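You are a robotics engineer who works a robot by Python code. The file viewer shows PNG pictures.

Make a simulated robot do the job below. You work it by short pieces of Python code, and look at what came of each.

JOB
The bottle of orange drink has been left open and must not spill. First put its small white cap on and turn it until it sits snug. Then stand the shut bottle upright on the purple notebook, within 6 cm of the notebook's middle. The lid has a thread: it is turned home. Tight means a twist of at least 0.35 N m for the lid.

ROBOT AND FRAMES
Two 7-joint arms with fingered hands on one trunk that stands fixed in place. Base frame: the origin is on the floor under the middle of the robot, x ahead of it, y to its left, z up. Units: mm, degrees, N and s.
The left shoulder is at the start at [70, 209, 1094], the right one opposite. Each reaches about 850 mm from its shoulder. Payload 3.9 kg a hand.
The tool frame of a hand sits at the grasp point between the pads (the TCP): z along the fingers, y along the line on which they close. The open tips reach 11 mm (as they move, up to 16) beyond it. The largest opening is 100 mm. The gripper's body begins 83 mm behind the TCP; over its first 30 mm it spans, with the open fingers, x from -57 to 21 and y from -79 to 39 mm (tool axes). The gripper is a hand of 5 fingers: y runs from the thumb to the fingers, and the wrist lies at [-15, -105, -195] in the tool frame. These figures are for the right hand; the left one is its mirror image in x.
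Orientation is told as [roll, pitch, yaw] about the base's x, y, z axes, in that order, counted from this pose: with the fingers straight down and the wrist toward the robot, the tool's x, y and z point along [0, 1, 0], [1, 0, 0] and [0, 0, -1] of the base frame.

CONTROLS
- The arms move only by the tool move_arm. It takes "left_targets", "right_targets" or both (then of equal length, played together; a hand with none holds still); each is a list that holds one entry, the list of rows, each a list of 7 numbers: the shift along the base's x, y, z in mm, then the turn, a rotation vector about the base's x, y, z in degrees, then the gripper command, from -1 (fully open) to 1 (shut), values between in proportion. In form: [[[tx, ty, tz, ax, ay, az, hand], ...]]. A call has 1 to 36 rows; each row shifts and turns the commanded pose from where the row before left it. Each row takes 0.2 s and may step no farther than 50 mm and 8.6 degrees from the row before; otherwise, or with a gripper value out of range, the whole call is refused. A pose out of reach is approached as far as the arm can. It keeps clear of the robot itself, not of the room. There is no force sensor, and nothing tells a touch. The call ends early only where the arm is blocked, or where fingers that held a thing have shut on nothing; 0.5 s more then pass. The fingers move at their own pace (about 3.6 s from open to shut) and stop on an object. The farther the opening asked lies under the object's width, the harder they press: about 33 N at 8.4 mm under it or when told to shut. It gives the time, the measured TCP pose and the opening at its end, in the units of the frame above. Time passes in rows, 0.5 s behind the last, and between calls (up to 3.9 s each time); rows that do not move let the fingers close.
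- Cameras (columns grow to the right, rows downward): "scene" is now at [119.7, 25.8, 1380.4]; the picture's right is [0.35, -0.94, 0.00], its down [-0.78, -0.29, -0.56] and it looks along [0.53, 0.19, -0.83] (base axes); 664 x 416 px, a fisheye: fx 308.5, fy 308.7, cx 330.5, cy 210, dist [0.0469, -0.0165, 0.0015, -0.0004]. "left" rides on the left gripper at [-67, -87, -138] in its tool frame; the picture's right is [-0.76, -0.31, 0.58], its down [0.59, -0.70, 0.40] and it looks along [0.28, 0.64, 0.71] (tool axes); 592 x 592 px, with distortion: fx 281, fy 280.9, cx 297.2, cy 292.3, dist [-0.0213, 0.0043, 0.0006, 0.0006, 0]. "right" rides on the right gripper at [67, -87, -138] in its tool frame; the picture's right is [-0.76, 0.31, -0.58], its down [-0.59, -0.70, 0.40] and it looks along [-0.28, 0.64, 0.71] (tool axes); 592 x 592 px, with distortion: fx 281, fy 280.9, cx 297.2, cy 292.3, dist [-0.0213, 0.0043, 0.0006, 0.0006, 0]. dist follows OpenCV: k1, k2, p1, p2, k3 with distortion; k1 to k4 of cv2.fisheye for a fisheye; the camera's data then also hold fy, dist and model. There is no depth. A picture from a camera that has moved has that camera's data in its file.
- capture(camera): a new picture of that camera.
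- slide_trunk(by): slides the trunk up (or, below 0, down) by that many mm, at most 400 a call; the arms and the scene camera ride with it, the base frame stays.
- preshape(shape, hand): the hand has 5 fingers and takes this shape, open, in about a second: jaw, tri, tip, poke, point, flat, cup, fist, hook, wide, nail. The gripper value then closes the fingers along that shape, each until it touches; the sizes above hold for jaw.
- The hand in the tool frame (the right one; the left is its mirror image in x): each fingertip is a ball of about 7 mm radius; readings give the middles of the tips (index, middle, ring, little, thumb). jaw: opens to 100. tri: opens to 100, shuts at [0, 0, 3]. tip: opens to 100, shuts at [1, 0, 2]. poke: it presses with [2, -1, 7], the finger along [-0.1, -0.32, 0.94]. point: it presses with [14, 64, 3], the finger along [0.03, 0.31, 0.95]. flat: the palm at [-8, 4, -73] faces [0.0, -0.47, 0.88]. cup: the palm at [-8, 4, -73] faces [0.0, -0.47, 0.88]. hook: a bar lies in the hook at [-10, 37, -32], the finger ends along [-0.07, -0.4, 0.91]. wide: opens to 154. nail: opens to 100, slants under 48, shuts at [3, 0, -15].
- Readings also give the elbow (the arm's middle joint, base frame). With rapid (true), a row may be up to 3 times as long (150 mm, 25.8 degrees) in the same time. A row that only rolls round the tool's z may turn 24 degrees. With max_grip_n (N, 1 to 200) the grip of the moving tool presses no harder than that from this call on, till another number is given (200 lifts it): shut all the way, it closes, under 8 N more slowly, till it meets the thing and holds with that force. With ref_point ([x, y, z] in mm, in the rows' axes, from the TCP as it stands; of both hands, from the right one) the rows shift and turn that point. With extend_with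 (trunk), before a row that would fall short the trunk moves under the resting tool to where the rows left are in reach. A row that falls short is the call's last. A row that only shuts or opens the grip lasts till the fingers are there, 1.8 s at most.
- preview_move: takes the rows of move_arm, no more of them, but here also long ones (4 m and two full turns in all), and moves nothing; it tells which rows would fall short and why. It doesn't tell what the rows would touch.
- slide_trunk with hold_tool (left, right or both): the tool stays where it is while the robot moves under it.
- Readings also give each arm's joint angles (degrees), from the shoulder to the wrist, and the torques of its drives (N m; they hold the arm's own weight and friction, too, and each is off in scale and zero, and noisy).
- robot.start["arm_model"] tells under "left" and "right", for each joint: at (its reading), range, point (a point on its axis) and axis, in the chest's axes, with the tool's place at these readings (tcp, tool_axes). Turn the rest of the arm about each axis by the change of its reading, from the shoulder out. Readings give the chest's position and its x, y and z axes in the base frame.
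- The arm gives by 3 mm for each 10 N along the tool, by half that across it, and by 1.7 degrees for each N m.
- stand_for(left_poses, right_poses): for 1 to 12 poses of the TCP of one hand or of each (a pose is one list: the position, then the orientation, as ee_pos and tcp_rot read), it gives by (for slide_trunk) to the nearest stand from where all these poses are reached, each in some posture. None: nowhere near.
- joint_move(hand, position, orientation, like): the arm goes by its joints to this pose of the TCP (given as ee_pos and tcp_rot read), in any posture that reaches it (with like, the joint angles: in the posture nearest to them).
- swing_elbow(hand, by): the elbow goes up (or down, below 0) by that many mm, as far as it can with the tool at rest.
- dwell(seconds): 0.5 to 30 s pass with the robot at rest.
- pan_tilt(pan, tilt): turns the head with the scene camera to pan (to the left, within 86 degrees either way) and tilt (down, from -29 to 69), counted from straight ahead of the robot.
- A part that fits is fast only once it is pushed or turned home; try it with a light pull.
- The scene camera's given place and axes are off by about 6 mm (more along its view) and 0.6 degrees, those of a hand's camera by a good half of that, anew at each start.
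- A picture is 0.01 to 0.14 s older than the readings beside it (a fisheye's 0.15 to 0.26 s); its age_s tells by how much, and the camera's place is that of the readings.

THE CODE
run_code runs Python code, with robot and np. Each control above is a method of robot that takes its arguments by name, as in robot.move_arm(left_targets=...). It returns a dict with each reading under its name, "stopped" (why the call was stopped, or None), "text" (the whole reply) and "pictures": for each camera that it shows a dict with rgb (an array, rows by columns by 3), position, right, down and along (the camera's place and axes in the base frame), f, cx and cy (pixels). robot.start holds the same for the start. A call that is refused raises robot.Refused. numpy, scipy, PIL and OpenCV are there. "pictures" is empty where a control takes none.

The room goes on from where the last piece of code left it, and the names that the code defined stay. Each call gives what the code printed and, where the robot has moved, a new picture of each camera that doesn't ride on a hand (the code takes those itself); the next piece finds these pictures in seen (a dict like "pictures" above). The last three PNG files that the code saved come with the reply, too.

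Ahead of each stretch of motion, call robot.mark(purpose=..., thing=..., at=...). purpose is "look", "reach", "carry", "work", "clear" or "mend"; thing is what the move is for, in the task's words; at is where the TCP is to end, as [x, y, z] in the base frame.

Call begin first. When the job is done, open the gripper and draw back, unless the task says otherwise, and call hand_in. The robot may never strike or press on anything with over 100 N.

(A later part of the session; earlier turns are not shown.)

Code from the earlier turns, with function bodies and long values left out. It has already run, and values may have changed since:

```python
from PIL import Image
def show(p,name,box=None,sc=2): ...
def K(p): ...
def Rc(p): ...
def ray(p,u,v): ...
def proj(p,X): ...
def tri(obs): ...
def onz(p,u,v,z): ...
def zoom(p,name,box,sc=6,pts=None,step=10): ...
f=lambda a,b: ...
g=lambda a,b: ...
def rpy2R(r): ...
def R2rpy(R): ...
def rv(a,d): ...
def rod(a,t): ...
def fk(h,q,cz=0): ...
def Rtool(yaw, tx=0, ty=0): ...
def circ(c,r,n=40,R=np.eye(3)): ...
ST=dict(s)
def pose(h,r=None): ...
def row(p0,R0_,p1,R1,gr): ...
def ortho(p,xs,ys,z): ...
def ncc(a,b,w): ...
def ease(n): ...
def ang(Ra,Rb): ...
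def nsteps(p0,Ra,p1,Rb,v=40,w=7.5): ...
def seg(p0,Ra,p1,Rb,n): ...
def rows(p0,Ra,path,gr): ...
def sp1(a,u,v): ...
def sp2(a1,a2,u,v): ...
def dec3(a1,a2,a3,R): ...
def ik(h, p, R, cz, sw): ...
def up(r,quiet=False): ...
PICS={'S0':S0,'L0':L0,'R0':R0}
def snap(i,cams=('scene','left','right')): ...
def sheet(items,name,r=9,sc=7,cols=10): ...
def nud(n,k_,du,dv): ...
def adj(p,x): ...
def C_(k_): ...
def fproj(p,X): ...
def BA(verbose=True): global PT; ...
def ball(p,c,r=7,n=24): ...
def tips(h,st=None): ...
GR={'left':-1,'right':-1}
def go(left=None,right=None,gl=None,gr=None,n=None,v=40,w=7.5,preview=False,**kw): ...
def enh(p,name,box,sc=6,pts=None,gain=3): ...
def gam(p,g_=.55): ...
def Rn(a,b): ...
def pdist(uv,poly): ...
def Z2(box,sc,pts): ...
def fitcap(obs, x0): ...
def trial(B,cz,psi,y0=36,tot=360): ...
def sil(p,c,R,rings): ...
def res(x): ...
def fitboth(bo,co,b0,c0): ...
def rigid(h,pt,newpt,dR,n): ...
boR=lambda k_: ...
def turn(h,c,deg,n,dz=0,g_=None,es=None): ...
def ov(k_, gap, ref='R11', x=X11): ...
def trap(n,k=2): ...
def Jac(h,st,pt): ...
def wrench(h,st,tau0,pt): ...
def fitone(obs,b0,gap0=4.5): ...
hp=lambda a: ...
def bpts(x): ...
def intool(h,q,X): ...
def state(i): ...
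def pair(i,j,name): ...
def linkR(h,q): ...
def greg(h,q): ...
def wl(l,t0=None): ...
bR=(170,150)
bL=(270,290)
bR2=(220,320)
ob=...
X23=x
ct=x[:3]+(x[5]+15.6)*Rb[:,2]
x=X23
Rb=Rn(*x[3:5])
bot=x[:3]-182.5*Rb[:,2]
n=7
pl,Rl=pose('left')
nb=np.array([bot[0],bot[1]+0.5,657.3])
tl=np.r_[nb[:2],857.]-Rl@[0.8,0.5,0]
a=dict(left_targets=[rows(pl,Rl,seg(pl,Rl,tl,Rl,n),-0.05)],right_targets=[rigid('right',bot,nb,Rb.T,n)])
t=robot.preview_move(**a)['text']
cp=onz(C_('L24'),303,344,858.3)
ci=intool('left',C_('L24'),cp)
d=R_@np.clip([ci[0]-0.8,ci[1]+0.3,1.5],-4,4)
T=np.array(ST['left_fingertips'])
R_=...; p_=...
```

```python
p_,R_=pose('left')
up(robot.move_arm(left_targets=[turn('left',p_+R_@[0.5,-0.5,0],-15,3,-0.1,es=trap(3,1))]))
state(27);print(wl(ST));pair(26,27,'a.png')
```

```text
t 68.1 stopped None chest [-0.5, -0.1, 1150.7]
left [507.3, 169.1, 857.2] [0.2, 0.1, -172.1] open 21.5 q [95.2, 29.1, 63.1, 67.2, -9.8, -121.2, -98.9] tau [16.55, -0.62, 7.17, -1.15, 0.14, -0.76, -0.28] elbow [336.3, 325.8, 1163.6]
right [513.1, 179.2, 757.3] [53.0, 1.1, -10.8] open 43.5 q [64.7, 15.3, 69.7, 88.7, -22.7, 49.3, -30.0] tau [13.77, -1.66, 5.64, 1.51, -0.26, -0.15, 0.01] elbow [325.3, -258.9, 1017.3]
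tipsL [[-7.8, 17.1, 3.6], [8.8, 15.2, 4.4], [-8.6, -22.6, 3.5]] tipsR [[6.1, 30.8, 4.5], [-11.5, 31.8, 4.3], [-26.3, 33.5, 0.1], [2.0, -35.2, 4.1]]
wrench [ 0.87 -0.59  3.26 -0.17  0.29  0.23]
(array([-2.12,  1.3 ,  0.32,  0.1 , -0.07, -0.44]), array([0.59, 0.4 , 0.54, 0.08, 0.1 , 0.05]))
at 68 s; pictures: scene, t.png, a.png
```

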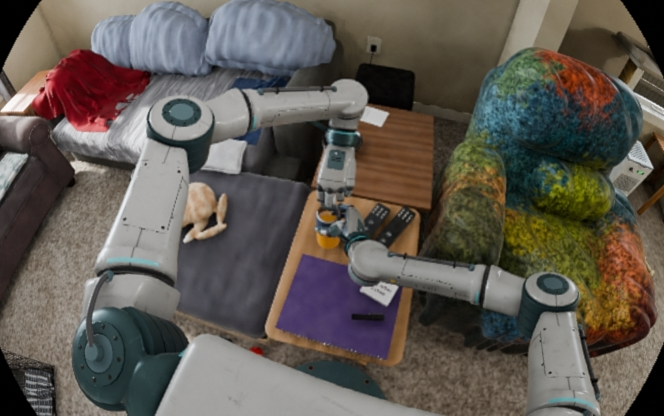

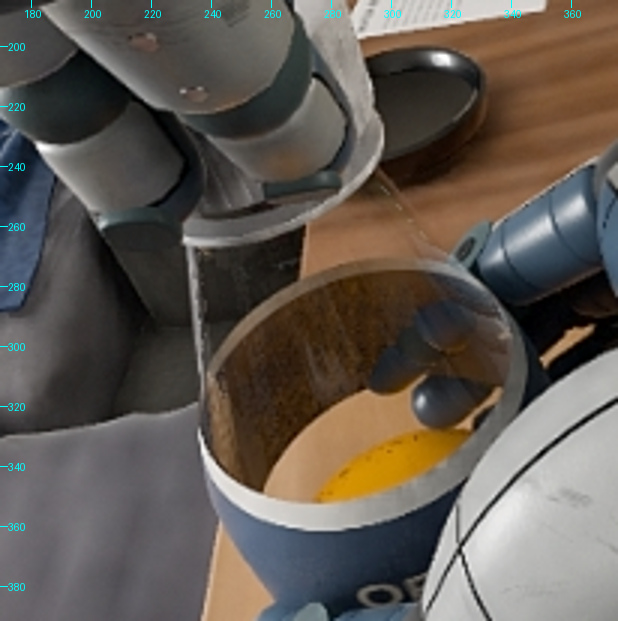

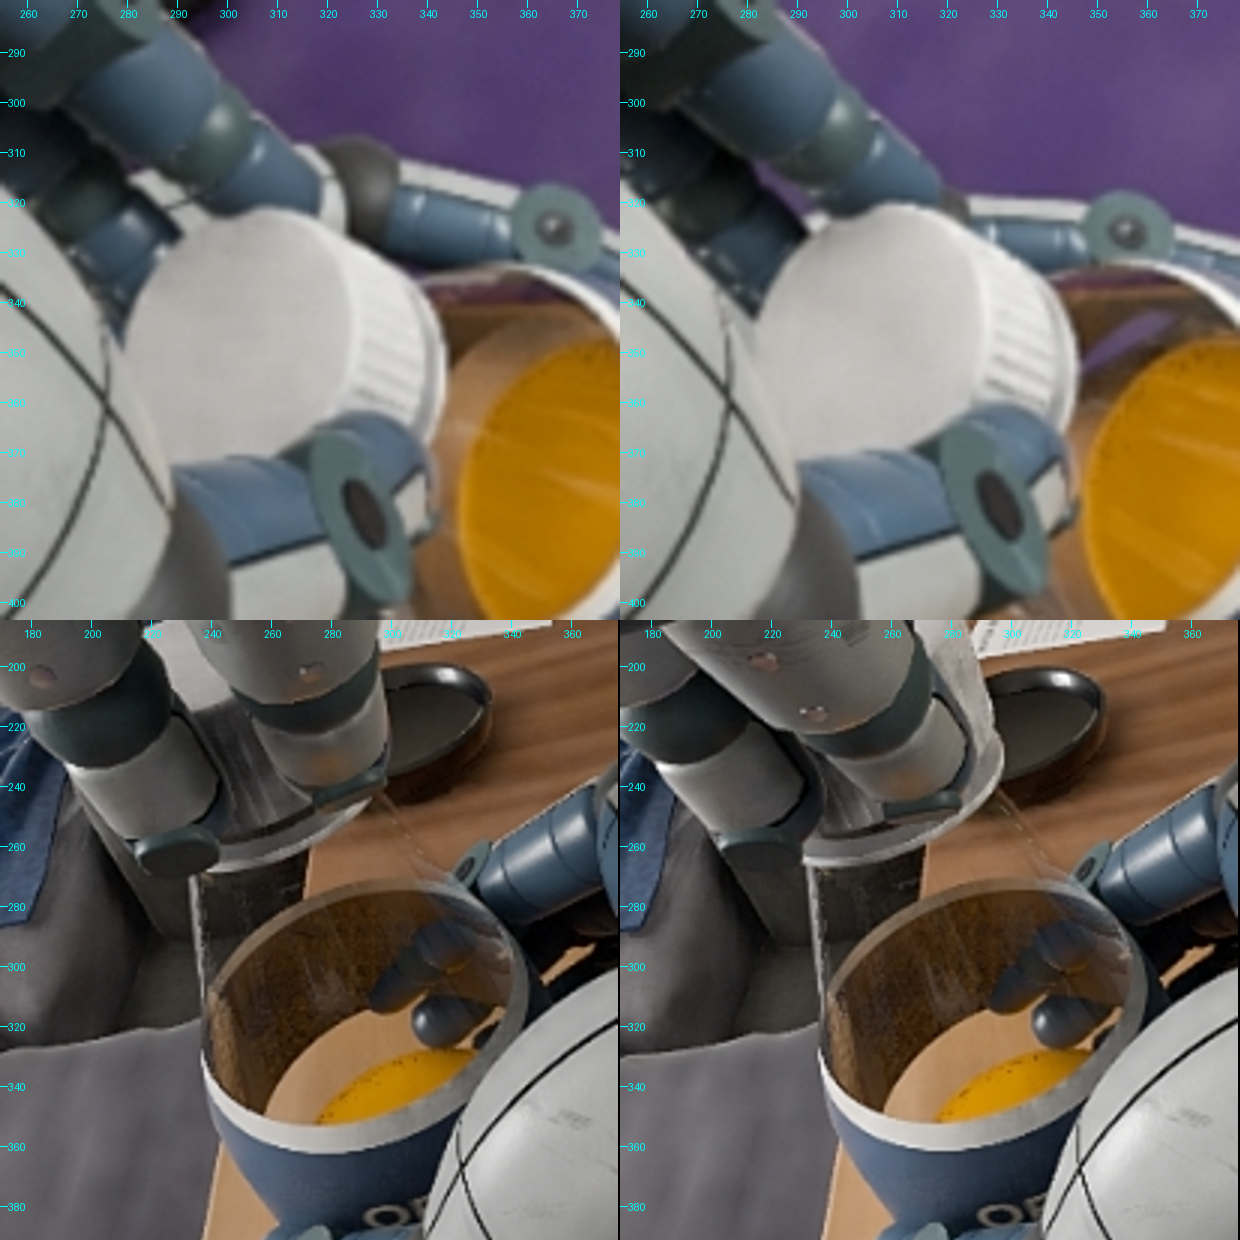

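```python
p_,R_=pose('left')
up(robot.move_arm(left_targets=[turn('left',p_+R_@[-0.5,-0.5,0],-9,2,0,es=trap(2,1))]))
state(28);print(wl(ST));pair(27,28,'a.png')
```

```text
t 69.0 stopped None chest [-0.6, -0.3, 1150.7]
left [507.2, 168.7, 856.5] [0.3, 0.1, 178.6] open 20.8 q [95.3, 27.2, 62.9, 67.2, -10.8, -125.0, -103.5] tau [15.37, -0.24, 6.38, -1.39, -0.36, -0.96, -0.34] elbow [340.6, 316.5, 1162.5]
right [513.1, 179.5, 756.5] [53.0, 1.0, -10.9] open 43.5 q [64.7, 15.1, 69.6, 88.7, -22.7, 49.5, -30.2] tau [13.7, -0.64, 5.32, 1.39, -0.3, -0.11, 0.02] elbow [322.0, -258.3, 1021.8]
tipsL [[-8.2, 18.1, 3.9], [9.4, 14.8, 3.4], [-6.5, -24.3, 2.9]] tipsR [[6.1, 30.8, 4.5], [-11.5, 31.8, 4.3], [-26.8, 32.6, 0.9], [1.7, -35.6, 3.8]]
wrench [ 1.7   2.4   2.87 -0.46  0.41  0.01]
(array([-1.38,  2.3 , -2.38,  0.11, -0.08, -0.54]), array([0.6 , 0.4 , 0.55, 0.08, 0.1 , 0.05]))
at 69 s; pictures: scene, t.png, a.png
```

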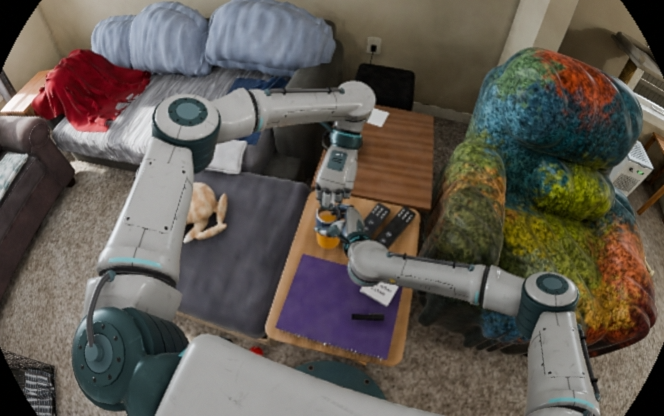

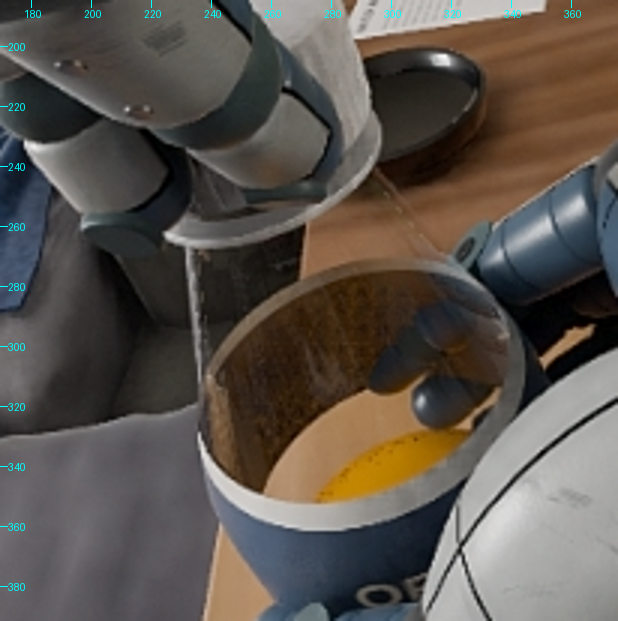

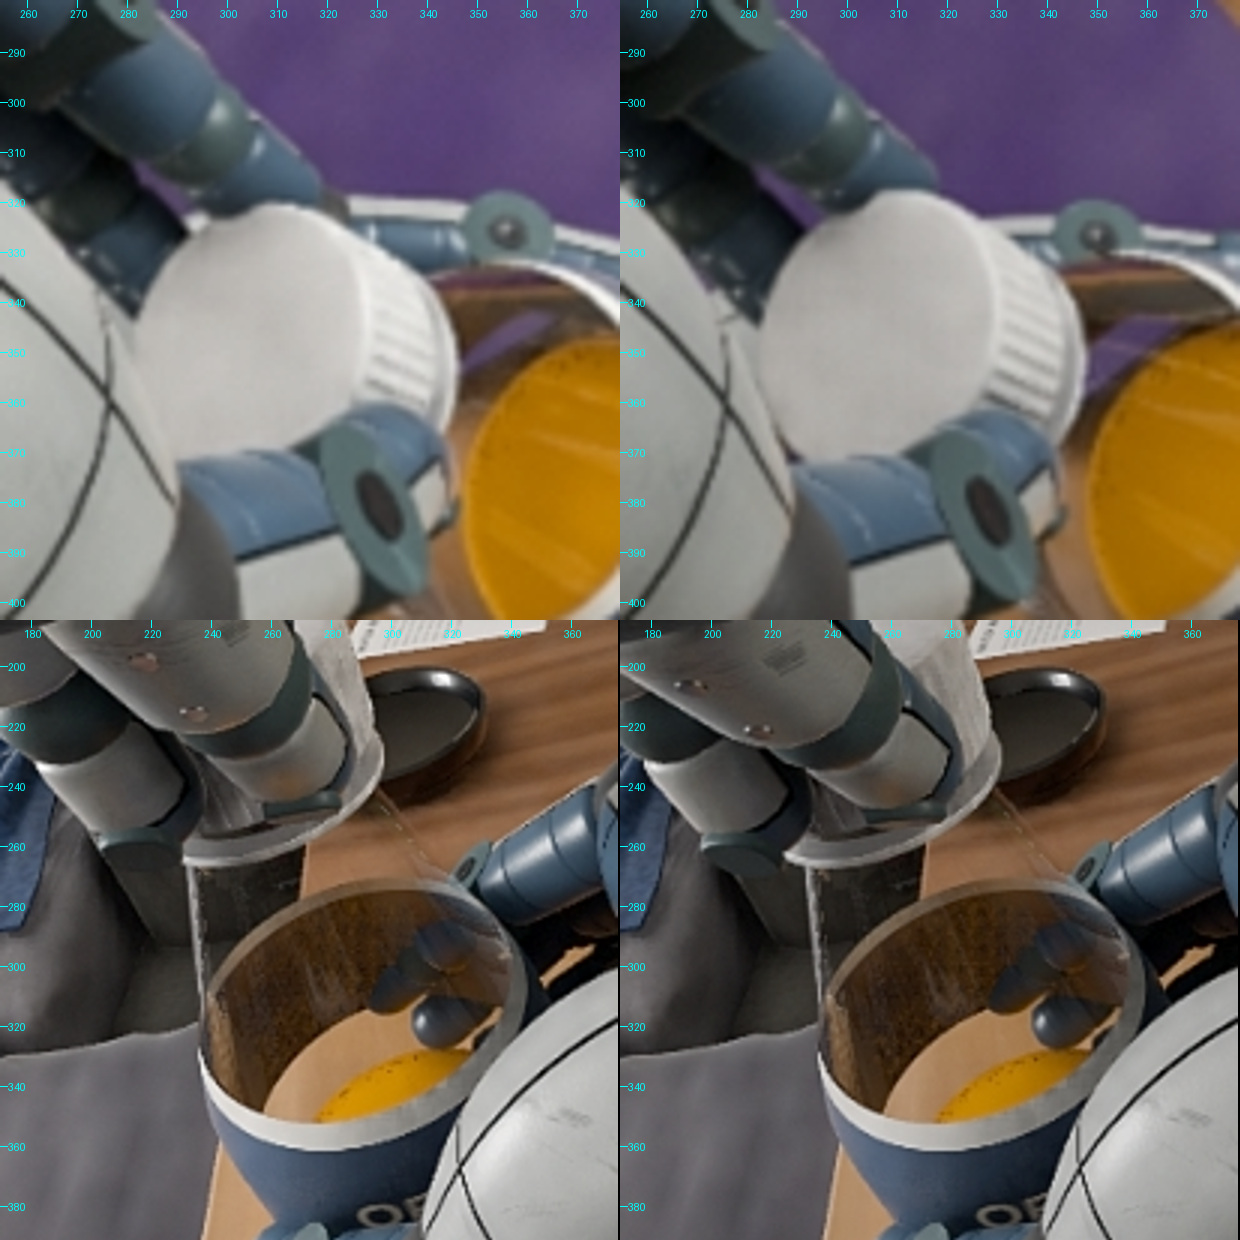

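```python
nbc=np.mean([[438.4,219],[455.5,-60],[228,205],[244,-74.7]],0);print('notebook middle',nbc)
robot.mark(purpose='clear',thing='small white cap',at=[490,320,960])
pl,Rl=pose('left');GR['left']=-0.4
def bez(P,n): 
    P=[np.array(p,float) for p in P];return [(1-t)**3*P[0]+3*t*(1-t)**2*P[1]+3*t*t*(1-t)*P[2]+t**3*P[3] for t in ease(n)]
n=9;Lp=[(p,rv([0,0,1],25*e*e)@Rl) for p,e in zip(bez([pl,pl+[0,0,70],pl+[-5,50,103],[490,320,960]],n),ease(n))]
rw=[[0,0,0,0,0,0,-0.2]]+rows(pl,Rl,Lp,[-0.2,-0.3,-0.5,-0.8,-1,-1,-1,-1,-1]);GR['left']=-1
t=robot.preview_move(left_targets=[rw])['text'];print(t[:100]);assert t.startswith('every')
up(robot.move_arm(left_targets=[rw]));state(29)
zoom(gam(C_('R29'),.8),'b.png',(170,150,320,300),5,None)
assert ST['left_opening']>60 and ST['stopped'] is None
pr,Rr=pose('right');b0=np.array([509.2,168.4,657.5]);b1=np.array([336,97,678.]);n=13
Rp=[]
for p,e in zip(bez([b0,b0+[0,0,85],b1+[10,5,70],b1],n),ease(n)):
    D=rv([0,0,1],35*e);Rp.append((p+D@(pr-b0),D@Rr))
print(np.array(bez([b0,b0+[0,0,85],b1+[10,5,70],b1],n)).round())
robot.mark(purpose='carry',thing='shut bottle to the purple notebook',at=(Rp[-1][0]-[0,0,10]).tolist())
rw=rows(pr,Rr,Rp,1);t=robot.preview_move(right_targets=[rw])['text'];print(t[:200]);assert t.startswith('every')
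up(robot.move_arm(right_targets=[rw]));print(ST['right_fingertips'])
```

```text
notebook middle [341.48  72.33]
every row is in reach
left fingertips at the last pose, as now bent (base frame): [[470.0, 322.0, 95
t 72.1 stopped None chest [-0.3, -0.6, 1149.1]
left [489.0, 320.6, 962.3] [0.2, 0.1, -157.3] open 99.9 q [113.5, 49.6, 53.9, 72.4, 4.8, -136.5, -88.8] tau [14.41, -3.91, 8.09, -2.72, 0.35, 0.0, -0.01] elbow [265.7, 412.5, 1214.1]
right [512.9, 179.0, 757.0] [53.1, 1.4, -10.0] open 43.6 q [65.2, 15.7, 69.7, 89.0, -21.6, 47.7, -30.1] tau [13.28, -1.57, 5.4, 1.33, -0.2, 0.0, 0.0] elbow [323.4, -257.3, 1022.8]
tipsL [[-8.9, 55.1, -0.4], [9.3, 56.7, 4.1], [-0.3, -57.8, 3.5]] tipsR [[6.1, 30.8, 4.5], [-11.5, 31.8, 4.3], [-27.0, 35.0, 1.1], [0.4, -35.1, 4.9]]
wrench [ 0.98 -1.09  4.18 -0.12  0.4   0.45]
[[509. 168. 667.]
 [505. 167. 680.]
 [497. 163. 694.]
 [483. 158. 707.]
 [463. 150. 718.]
 [439. 140. 724.]
 [414. 129. 726.]
 [389. 119. 724.]
 [368. 111. 717.]
 [353. 104. 707.]
 [343. 100. 696.]
 [338.  98. 686.]
 [336.  97. 678.]]
every row is in reach
right fingertips at the last pose, as now bent (base frame): [[358.0, 127.0, 777.0], [363.0, 119.0, 763.0], [370.0, 108.0, 752.0], [371.0, 88.0, 747.0], [300.0, 96.0, 774.0]]
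t 75.0 stopped None chest [-0.1, -1.0, 1148.1]
left [489.8, 320.4, 960.8] [0.1, 0.0, -157.4] open 99.9 q [113.6, 49.5, 53.8, 72.4, 4.9, -136.7, -88.6] tau [14.19, -4.08, 8.3, -3.09, 0.42, 0.02, -0.07] elbow [265.7, 412.5, 1214.1]
right [332.7, 107.0, 774.3] [53.4, 1.4, 25.3] open 43.3 q [67.8, 41.4, 63.0, 116.9, -26.1, 16.9, -35.2] tau [13.48, 0.27, 7.49, 4.48, -0.27, -0.43, 0.21] elbow [280.9, -377.7, 1047.8]
[[7.2, 31.2, 3.5], [-10.1, 33.4, 3.3], [-27.7, 33.6, 1.6], [-43.1, 25.6, -11.1], [0.4, -35.1, 4.9]]
at 75 s; pictures: scene, b.png
```

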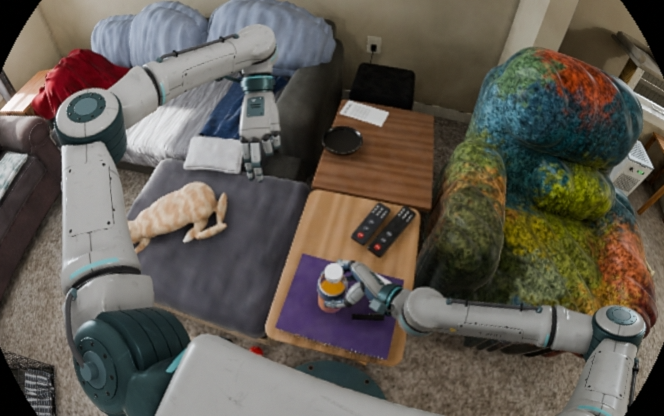

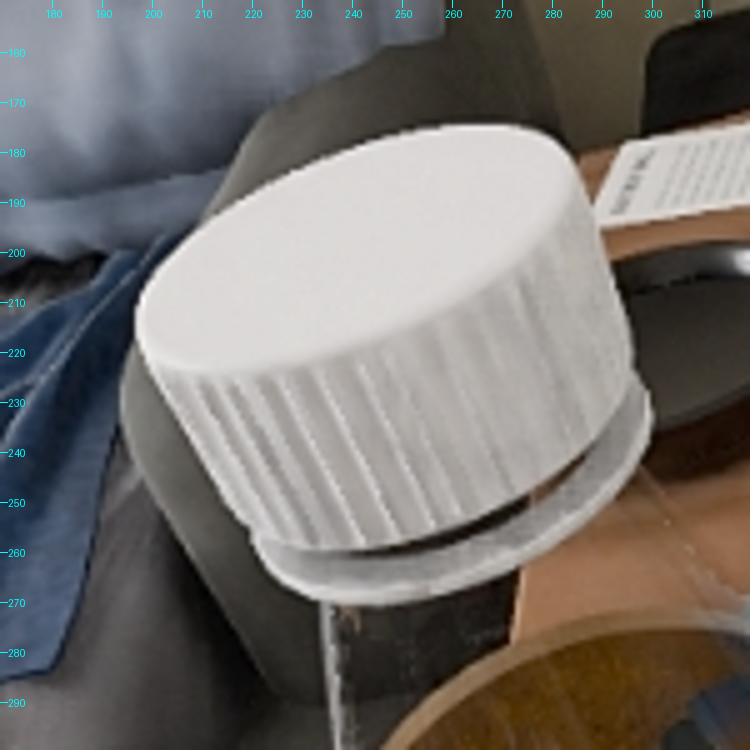

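```python
snap(30)
zoom(gam(C_('R30'),.8),'b.png',(170,150,320,300),6,None)
show(PICS['L30'],'a.png',None,1.6)
zoom(gam(C_('R30'),.9),'c.png',(220,320,390,470),5,None)
```

```text
at 75 s; pictures: b.png, a.png, c.png
```

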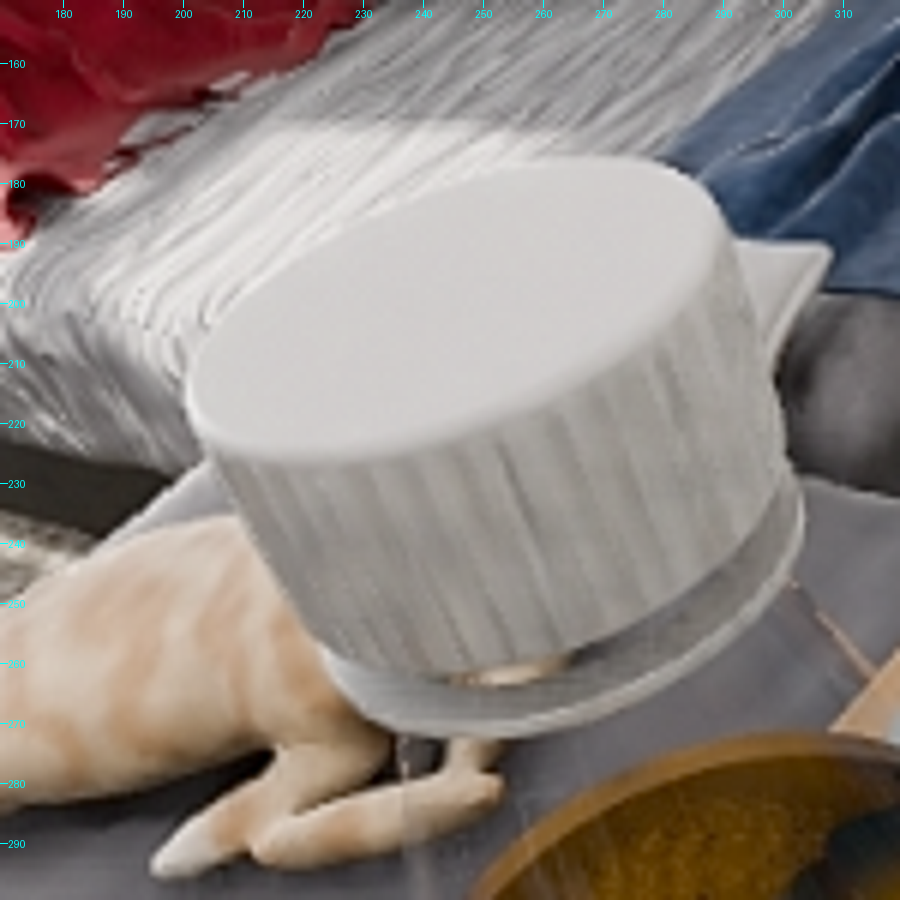

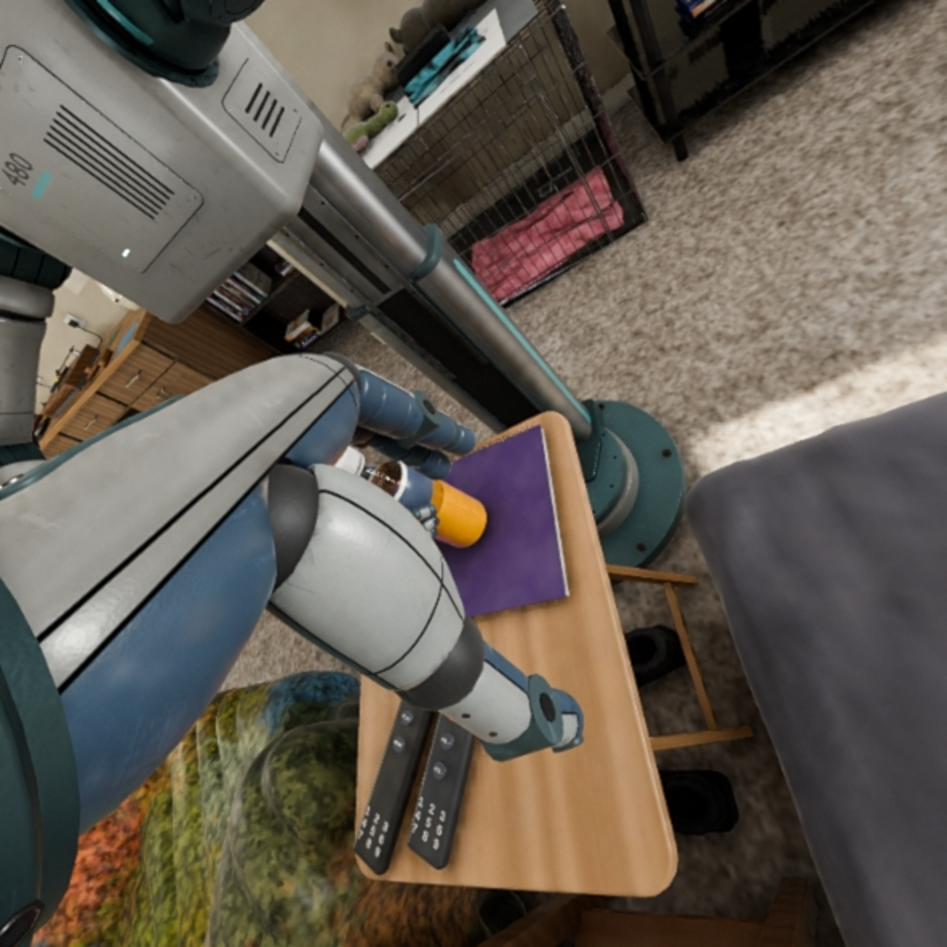

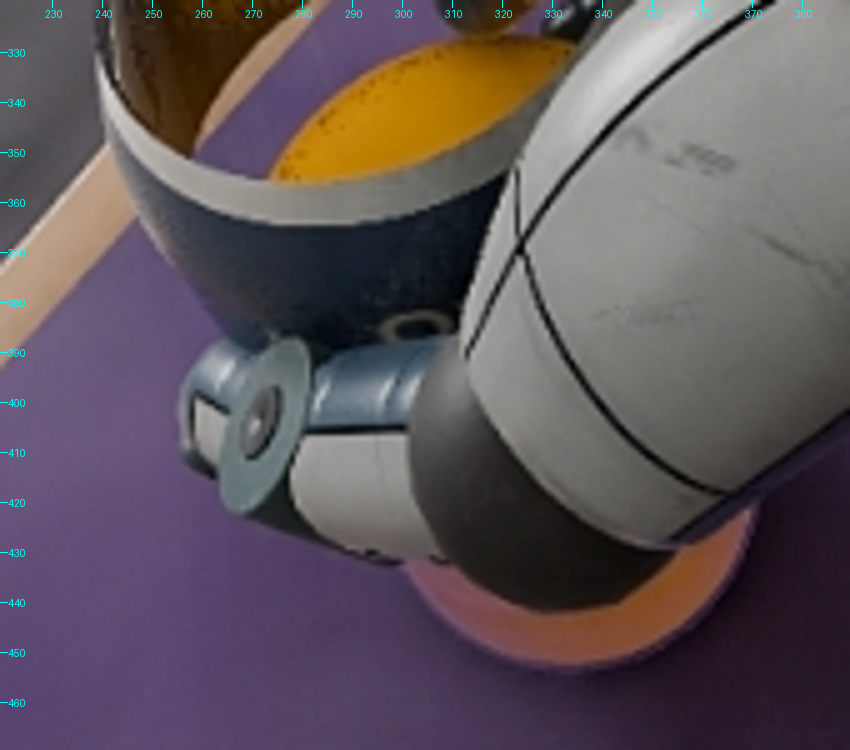

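```python
bR=(170,150);bR2=(220,320)
ob=[('R30','sil',Z2(bR,6,[(500,166),(600,155),(670,167),(720,210),(750,300),(783,440),(186,385),(203,442),(250,535),(300,620),(480,672),(560,652),(650,613),(730,553)])),
('R30','ring',Z2(bR,6,[(335,690),(385,726),(470,739),(560,729),(650,688),(740,625),(790,568),(805,515)])),
('R30','lab',Z2(bR2,5,[(115,120),(170,187),(250,219),(320,226),(420,210),(500,175)])),('R30','bot',Z2(bR2,5,[(412,580),(460,638),(520,667),(575,673),(660,652),(722,597),(756,520)]))]
x=fitone(ob,[336,97,857],3);Rb=Rn(*x[3:5]);bot=x[:3]-182.5*Rb[:,2];print('bottom',bot)
assert np.abs(x[3:5]).max()<4 and 668<bot[2]<682
tau3=np.array(ST['right_joint torques'])
up(robot.move_arm(right_targets=[rigid('right',bot,[bot[0],bot[1],666],Rb.T,5)]))
print(wrench('right',ST,tau3,bot)[0],ST['right_fingertips'])
snap(31)
zoom(C_('L31'),'a.png',(195,255,365,395),5,None)
zoom(gam(C_('R31'),.9),'c.png',(180,160,400,470),3,None,step=20)
```

```text
ring [337.78  95.18 856.79] tilt [1.82 0.7 ] gap 3.01 rms 0.58 cams [-0.  0.  0.  0.  0.  0.]
bottom [335.56 100.99 674.39]
t 76.3 stopped None chest [-0.4, -1.1, 1148.2]
left [489.6, 320.2, 961.0] [0.1, 0.0, -157.4] open 99.9 q [113.6, 49.5, 53.8, 72.4, 4.8, -136.6, -88.7] tau [13.94, -3.29, 8.36, -3.05, 0.41, 0.03, -0.09] elbow [265.7, 412.5, 1214.1]
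right [331.2, 111.2, 767.9] [51.5, 1.5, 25.3] open 43.3 q [69.4, 39.2, 61.0, 116.5, -25.4, 19.5, -36.5] tau [11.52, 0.59, 5.57, 3.54, -0.29, -0.19, 0.07] elbow [291.7, -373.4, 1050.6]
[ 1.7  -0.46  6.13 -0.57  0.64  0.49] [[7.2, 31.2, 3.5], [-10.0, 32.7, 4.3], [-27.1, 33.0, 0.5], [-42.7, 26.6, -10.3], [2.6, -35.4, 4.5]]
at 76 s; pictures: scene, a.png, c.png
```

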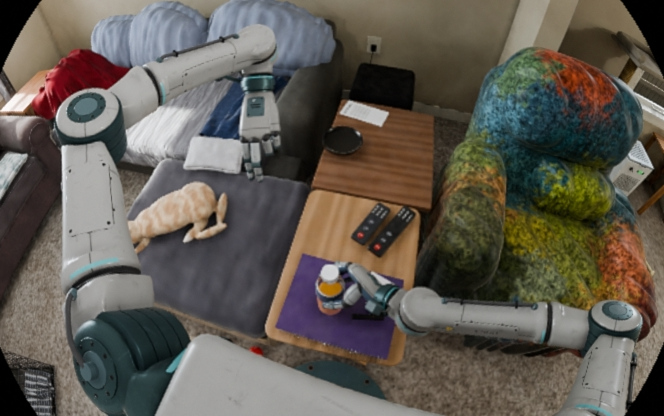

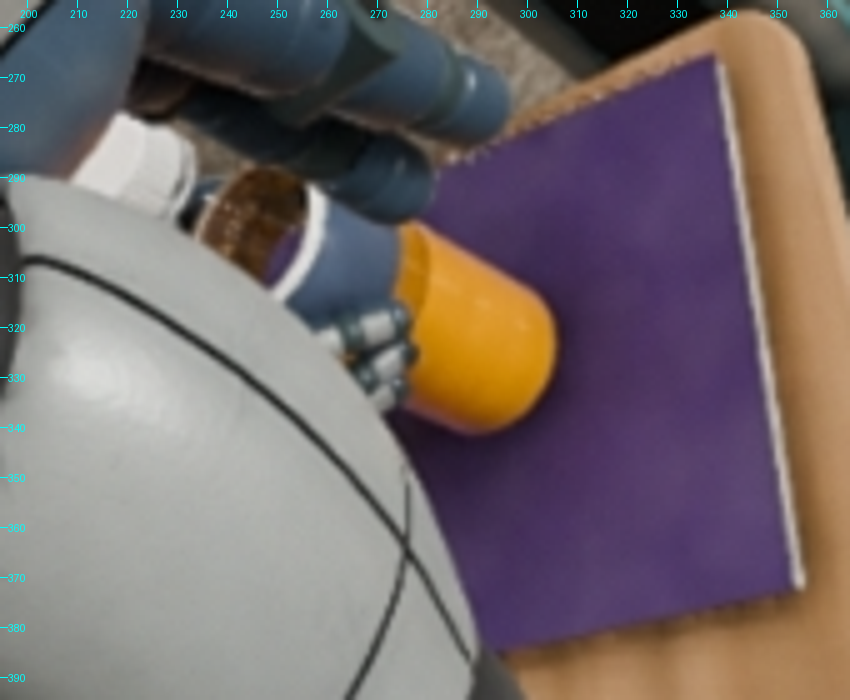

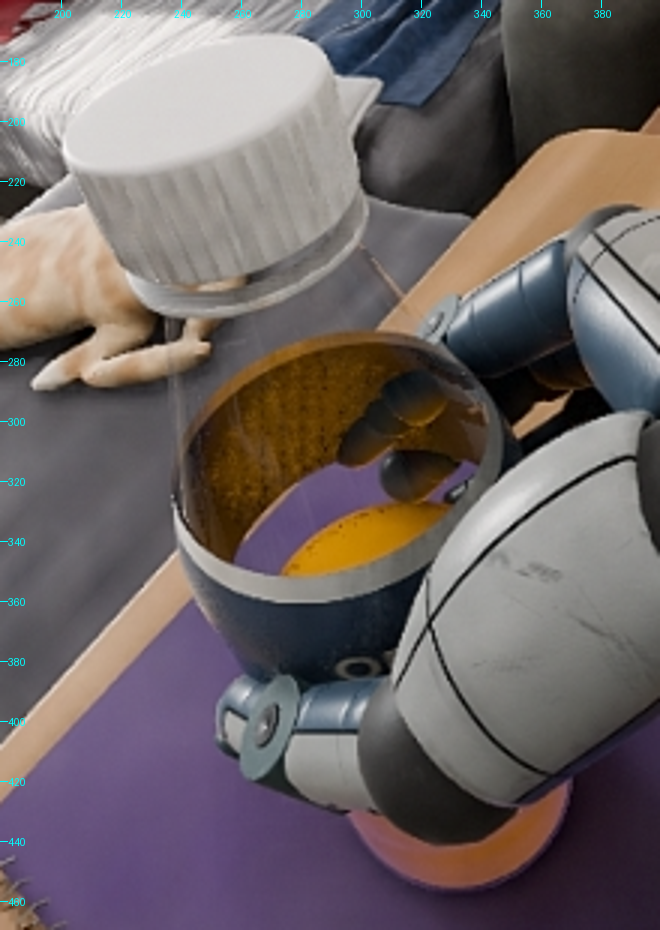

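```python
pr,Rr=pose('right');end=pr-170*Rr[:,2]+[0,0,35]
robot.mark(purpose='clear',thing='shut bottle',at=end.tolist())
GR['right']=-1
up(robot.move_arm(right_targets=[[[0,0,0,0,0,0,-1]]]));print(ST['right_fingertips'])
assert ST['right_opening']>92
n=9;Rp=[(p,Rr) for p in bez([pr,pr-60*Rr[:,2],pr-120*Rr[:,2],end],n)]
rw=rows(pr,Rr,Rp,-1);t=robot.preview_move(right_targets=[rw])['text'];print(t[:200]);assert t.startswith('every')
up(robot.move_arm(right_targets=[rw]))
```

```text
t 77.5 stopped None chest [-0.3, -1.0, 1148.1]
left [489.6, 320.4, 960.9] [0.1, 0.0, -157.4] open 99.9 q [113.6, 49.5, 53.8, 72.4, 4.9, -136.7, -88.6] tau [14.3, -3.64, 8.38, -2.95, 0.42, 0.04, -0.07] elbow [265.7, 412.5, 1214.1]
right [331.2, 110.6, 765.3] [51.5, 1.5, 25.3] open 99.7 q [69.1, 39.1, 61.0, 116.2, -25.4, 19.4, -36.4] tau [12.79, -0.03, 6.46, 3.8, -0.35, -0.26, 0.06] elbow [287.9, -368.4, 1052.9]
[[7.4, 56.3, 0.0], [-10.7, 57.3, 3.8], [-27.8, 58.4, -0.4], [-43.5, 53.9, -21.4], [-0.2, -59.2, 2.4]]
every row is in reach
right fingertips at the last pose, as now bent (base frame): [[440.0, 20.0, 911.0], [444.0, 13.0, 895.0], [450.0, 1.0, 884.0], [458.0, -25.0, 885.0], [337.0, -31.0, 907.0]]
t 79.9 stopped None chest [-0.3, -1.1, 1148.1]
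left [489.6, 320.3, 960.9] [0.1, 0.0, -157.3] open 99.9 q [113.6, 49.5, 53.8, 72.4, 4.9, -136.7, -88.7] tau [14.53, -3.63, 8.33, -2.82, 0.39, 0.03, -0.04] elbow [265.7, 412.5, 1214.1]
right [390.4, -7.5, 906.5] [51.6, 1.7, 25.2] open 99.0 q [115.4, 59.6, 37.8, 129.2, -8.0, -5.6, -25.6] tau [11.38, -2.66, 6.96, 0.28, -0.03, -0.14, 0.07] elbow [228.4, -449.8, 1194.0]
at 80 s; pictures: scene
```

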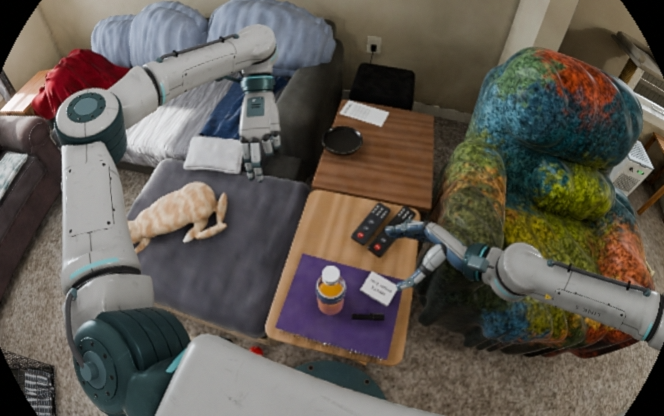

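```python
snap(32)
show(PICS['R32'],'a.png',None,1.6)
xx=np.array([335.6,101,850,0,0,3.])
zoom(C_('L32'),'b.png',(195,255,365,395),5,bpts(xx))
xs=np.arange(1000,190,-1.);ys=np.arange(380,-150,-1.)
im=Image.fromarray(np.hstack([ortho(C_(k_),xs,ys,675) for k_ in('S0','S32')]));im.save('c.png')
print(fproj(C_('R32'),[335.6,101,868.6]),fproj(C_('S32'),[335.6,101,868.6]))
```

```text
[[175.55 357.92]] [[330.26 273.11]]
at 80 s; pictures: a.png, b.png, c.png
```

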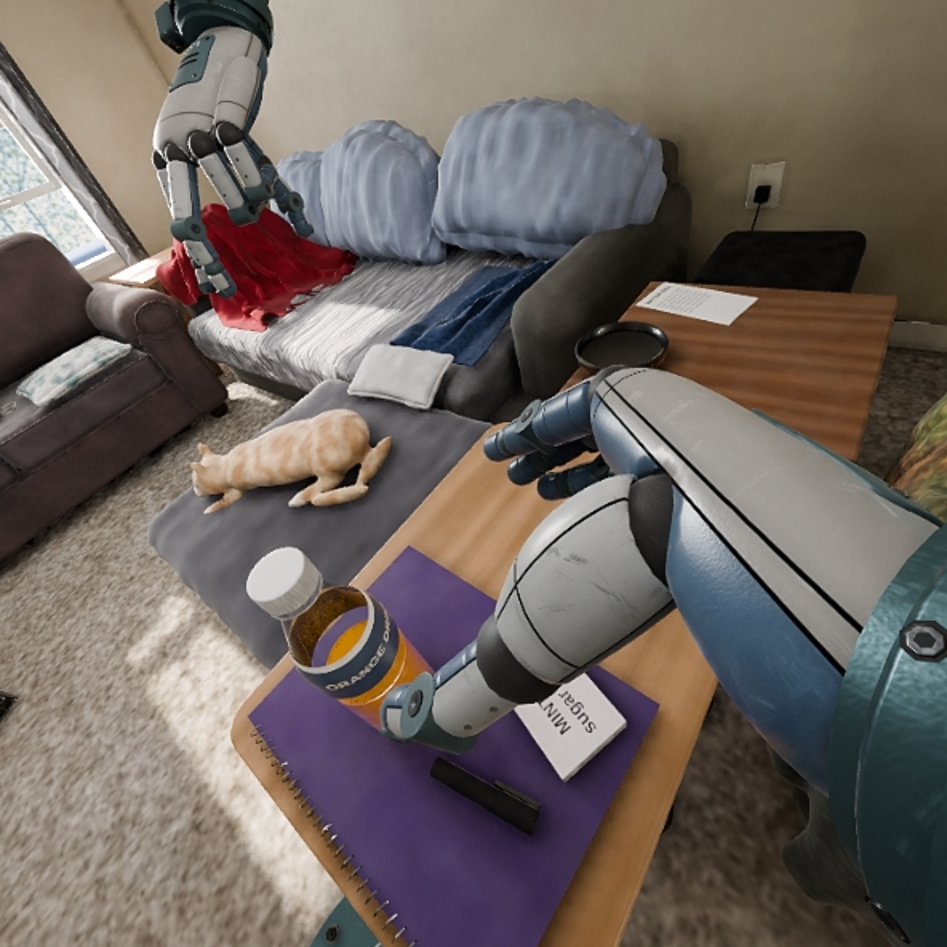

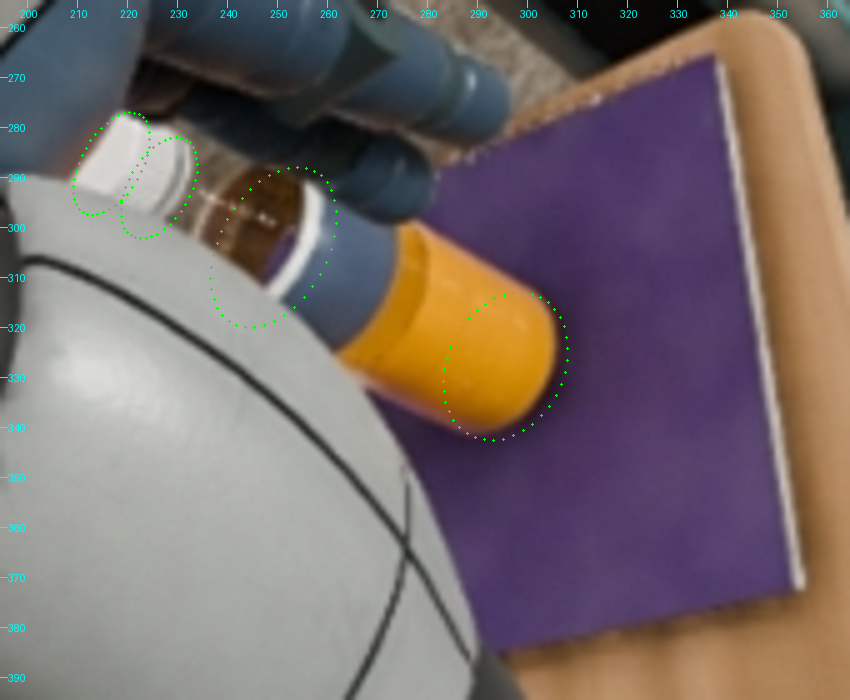

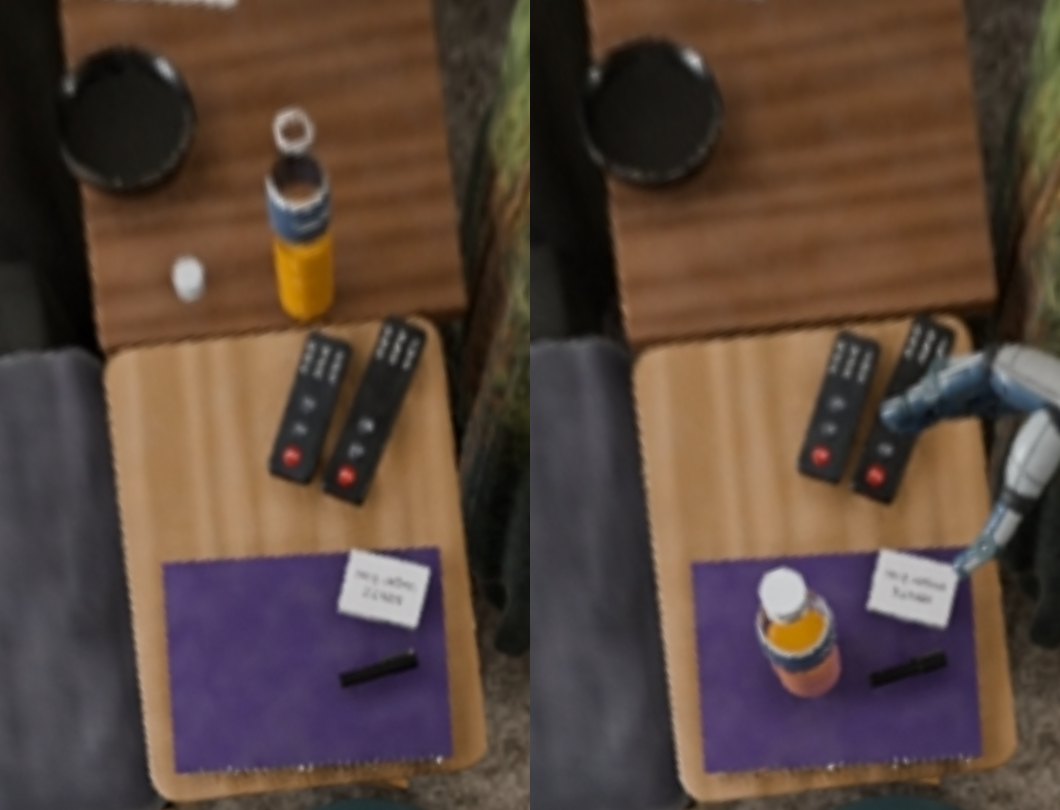

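Request:
hand_in()

```text
Handed in.
```

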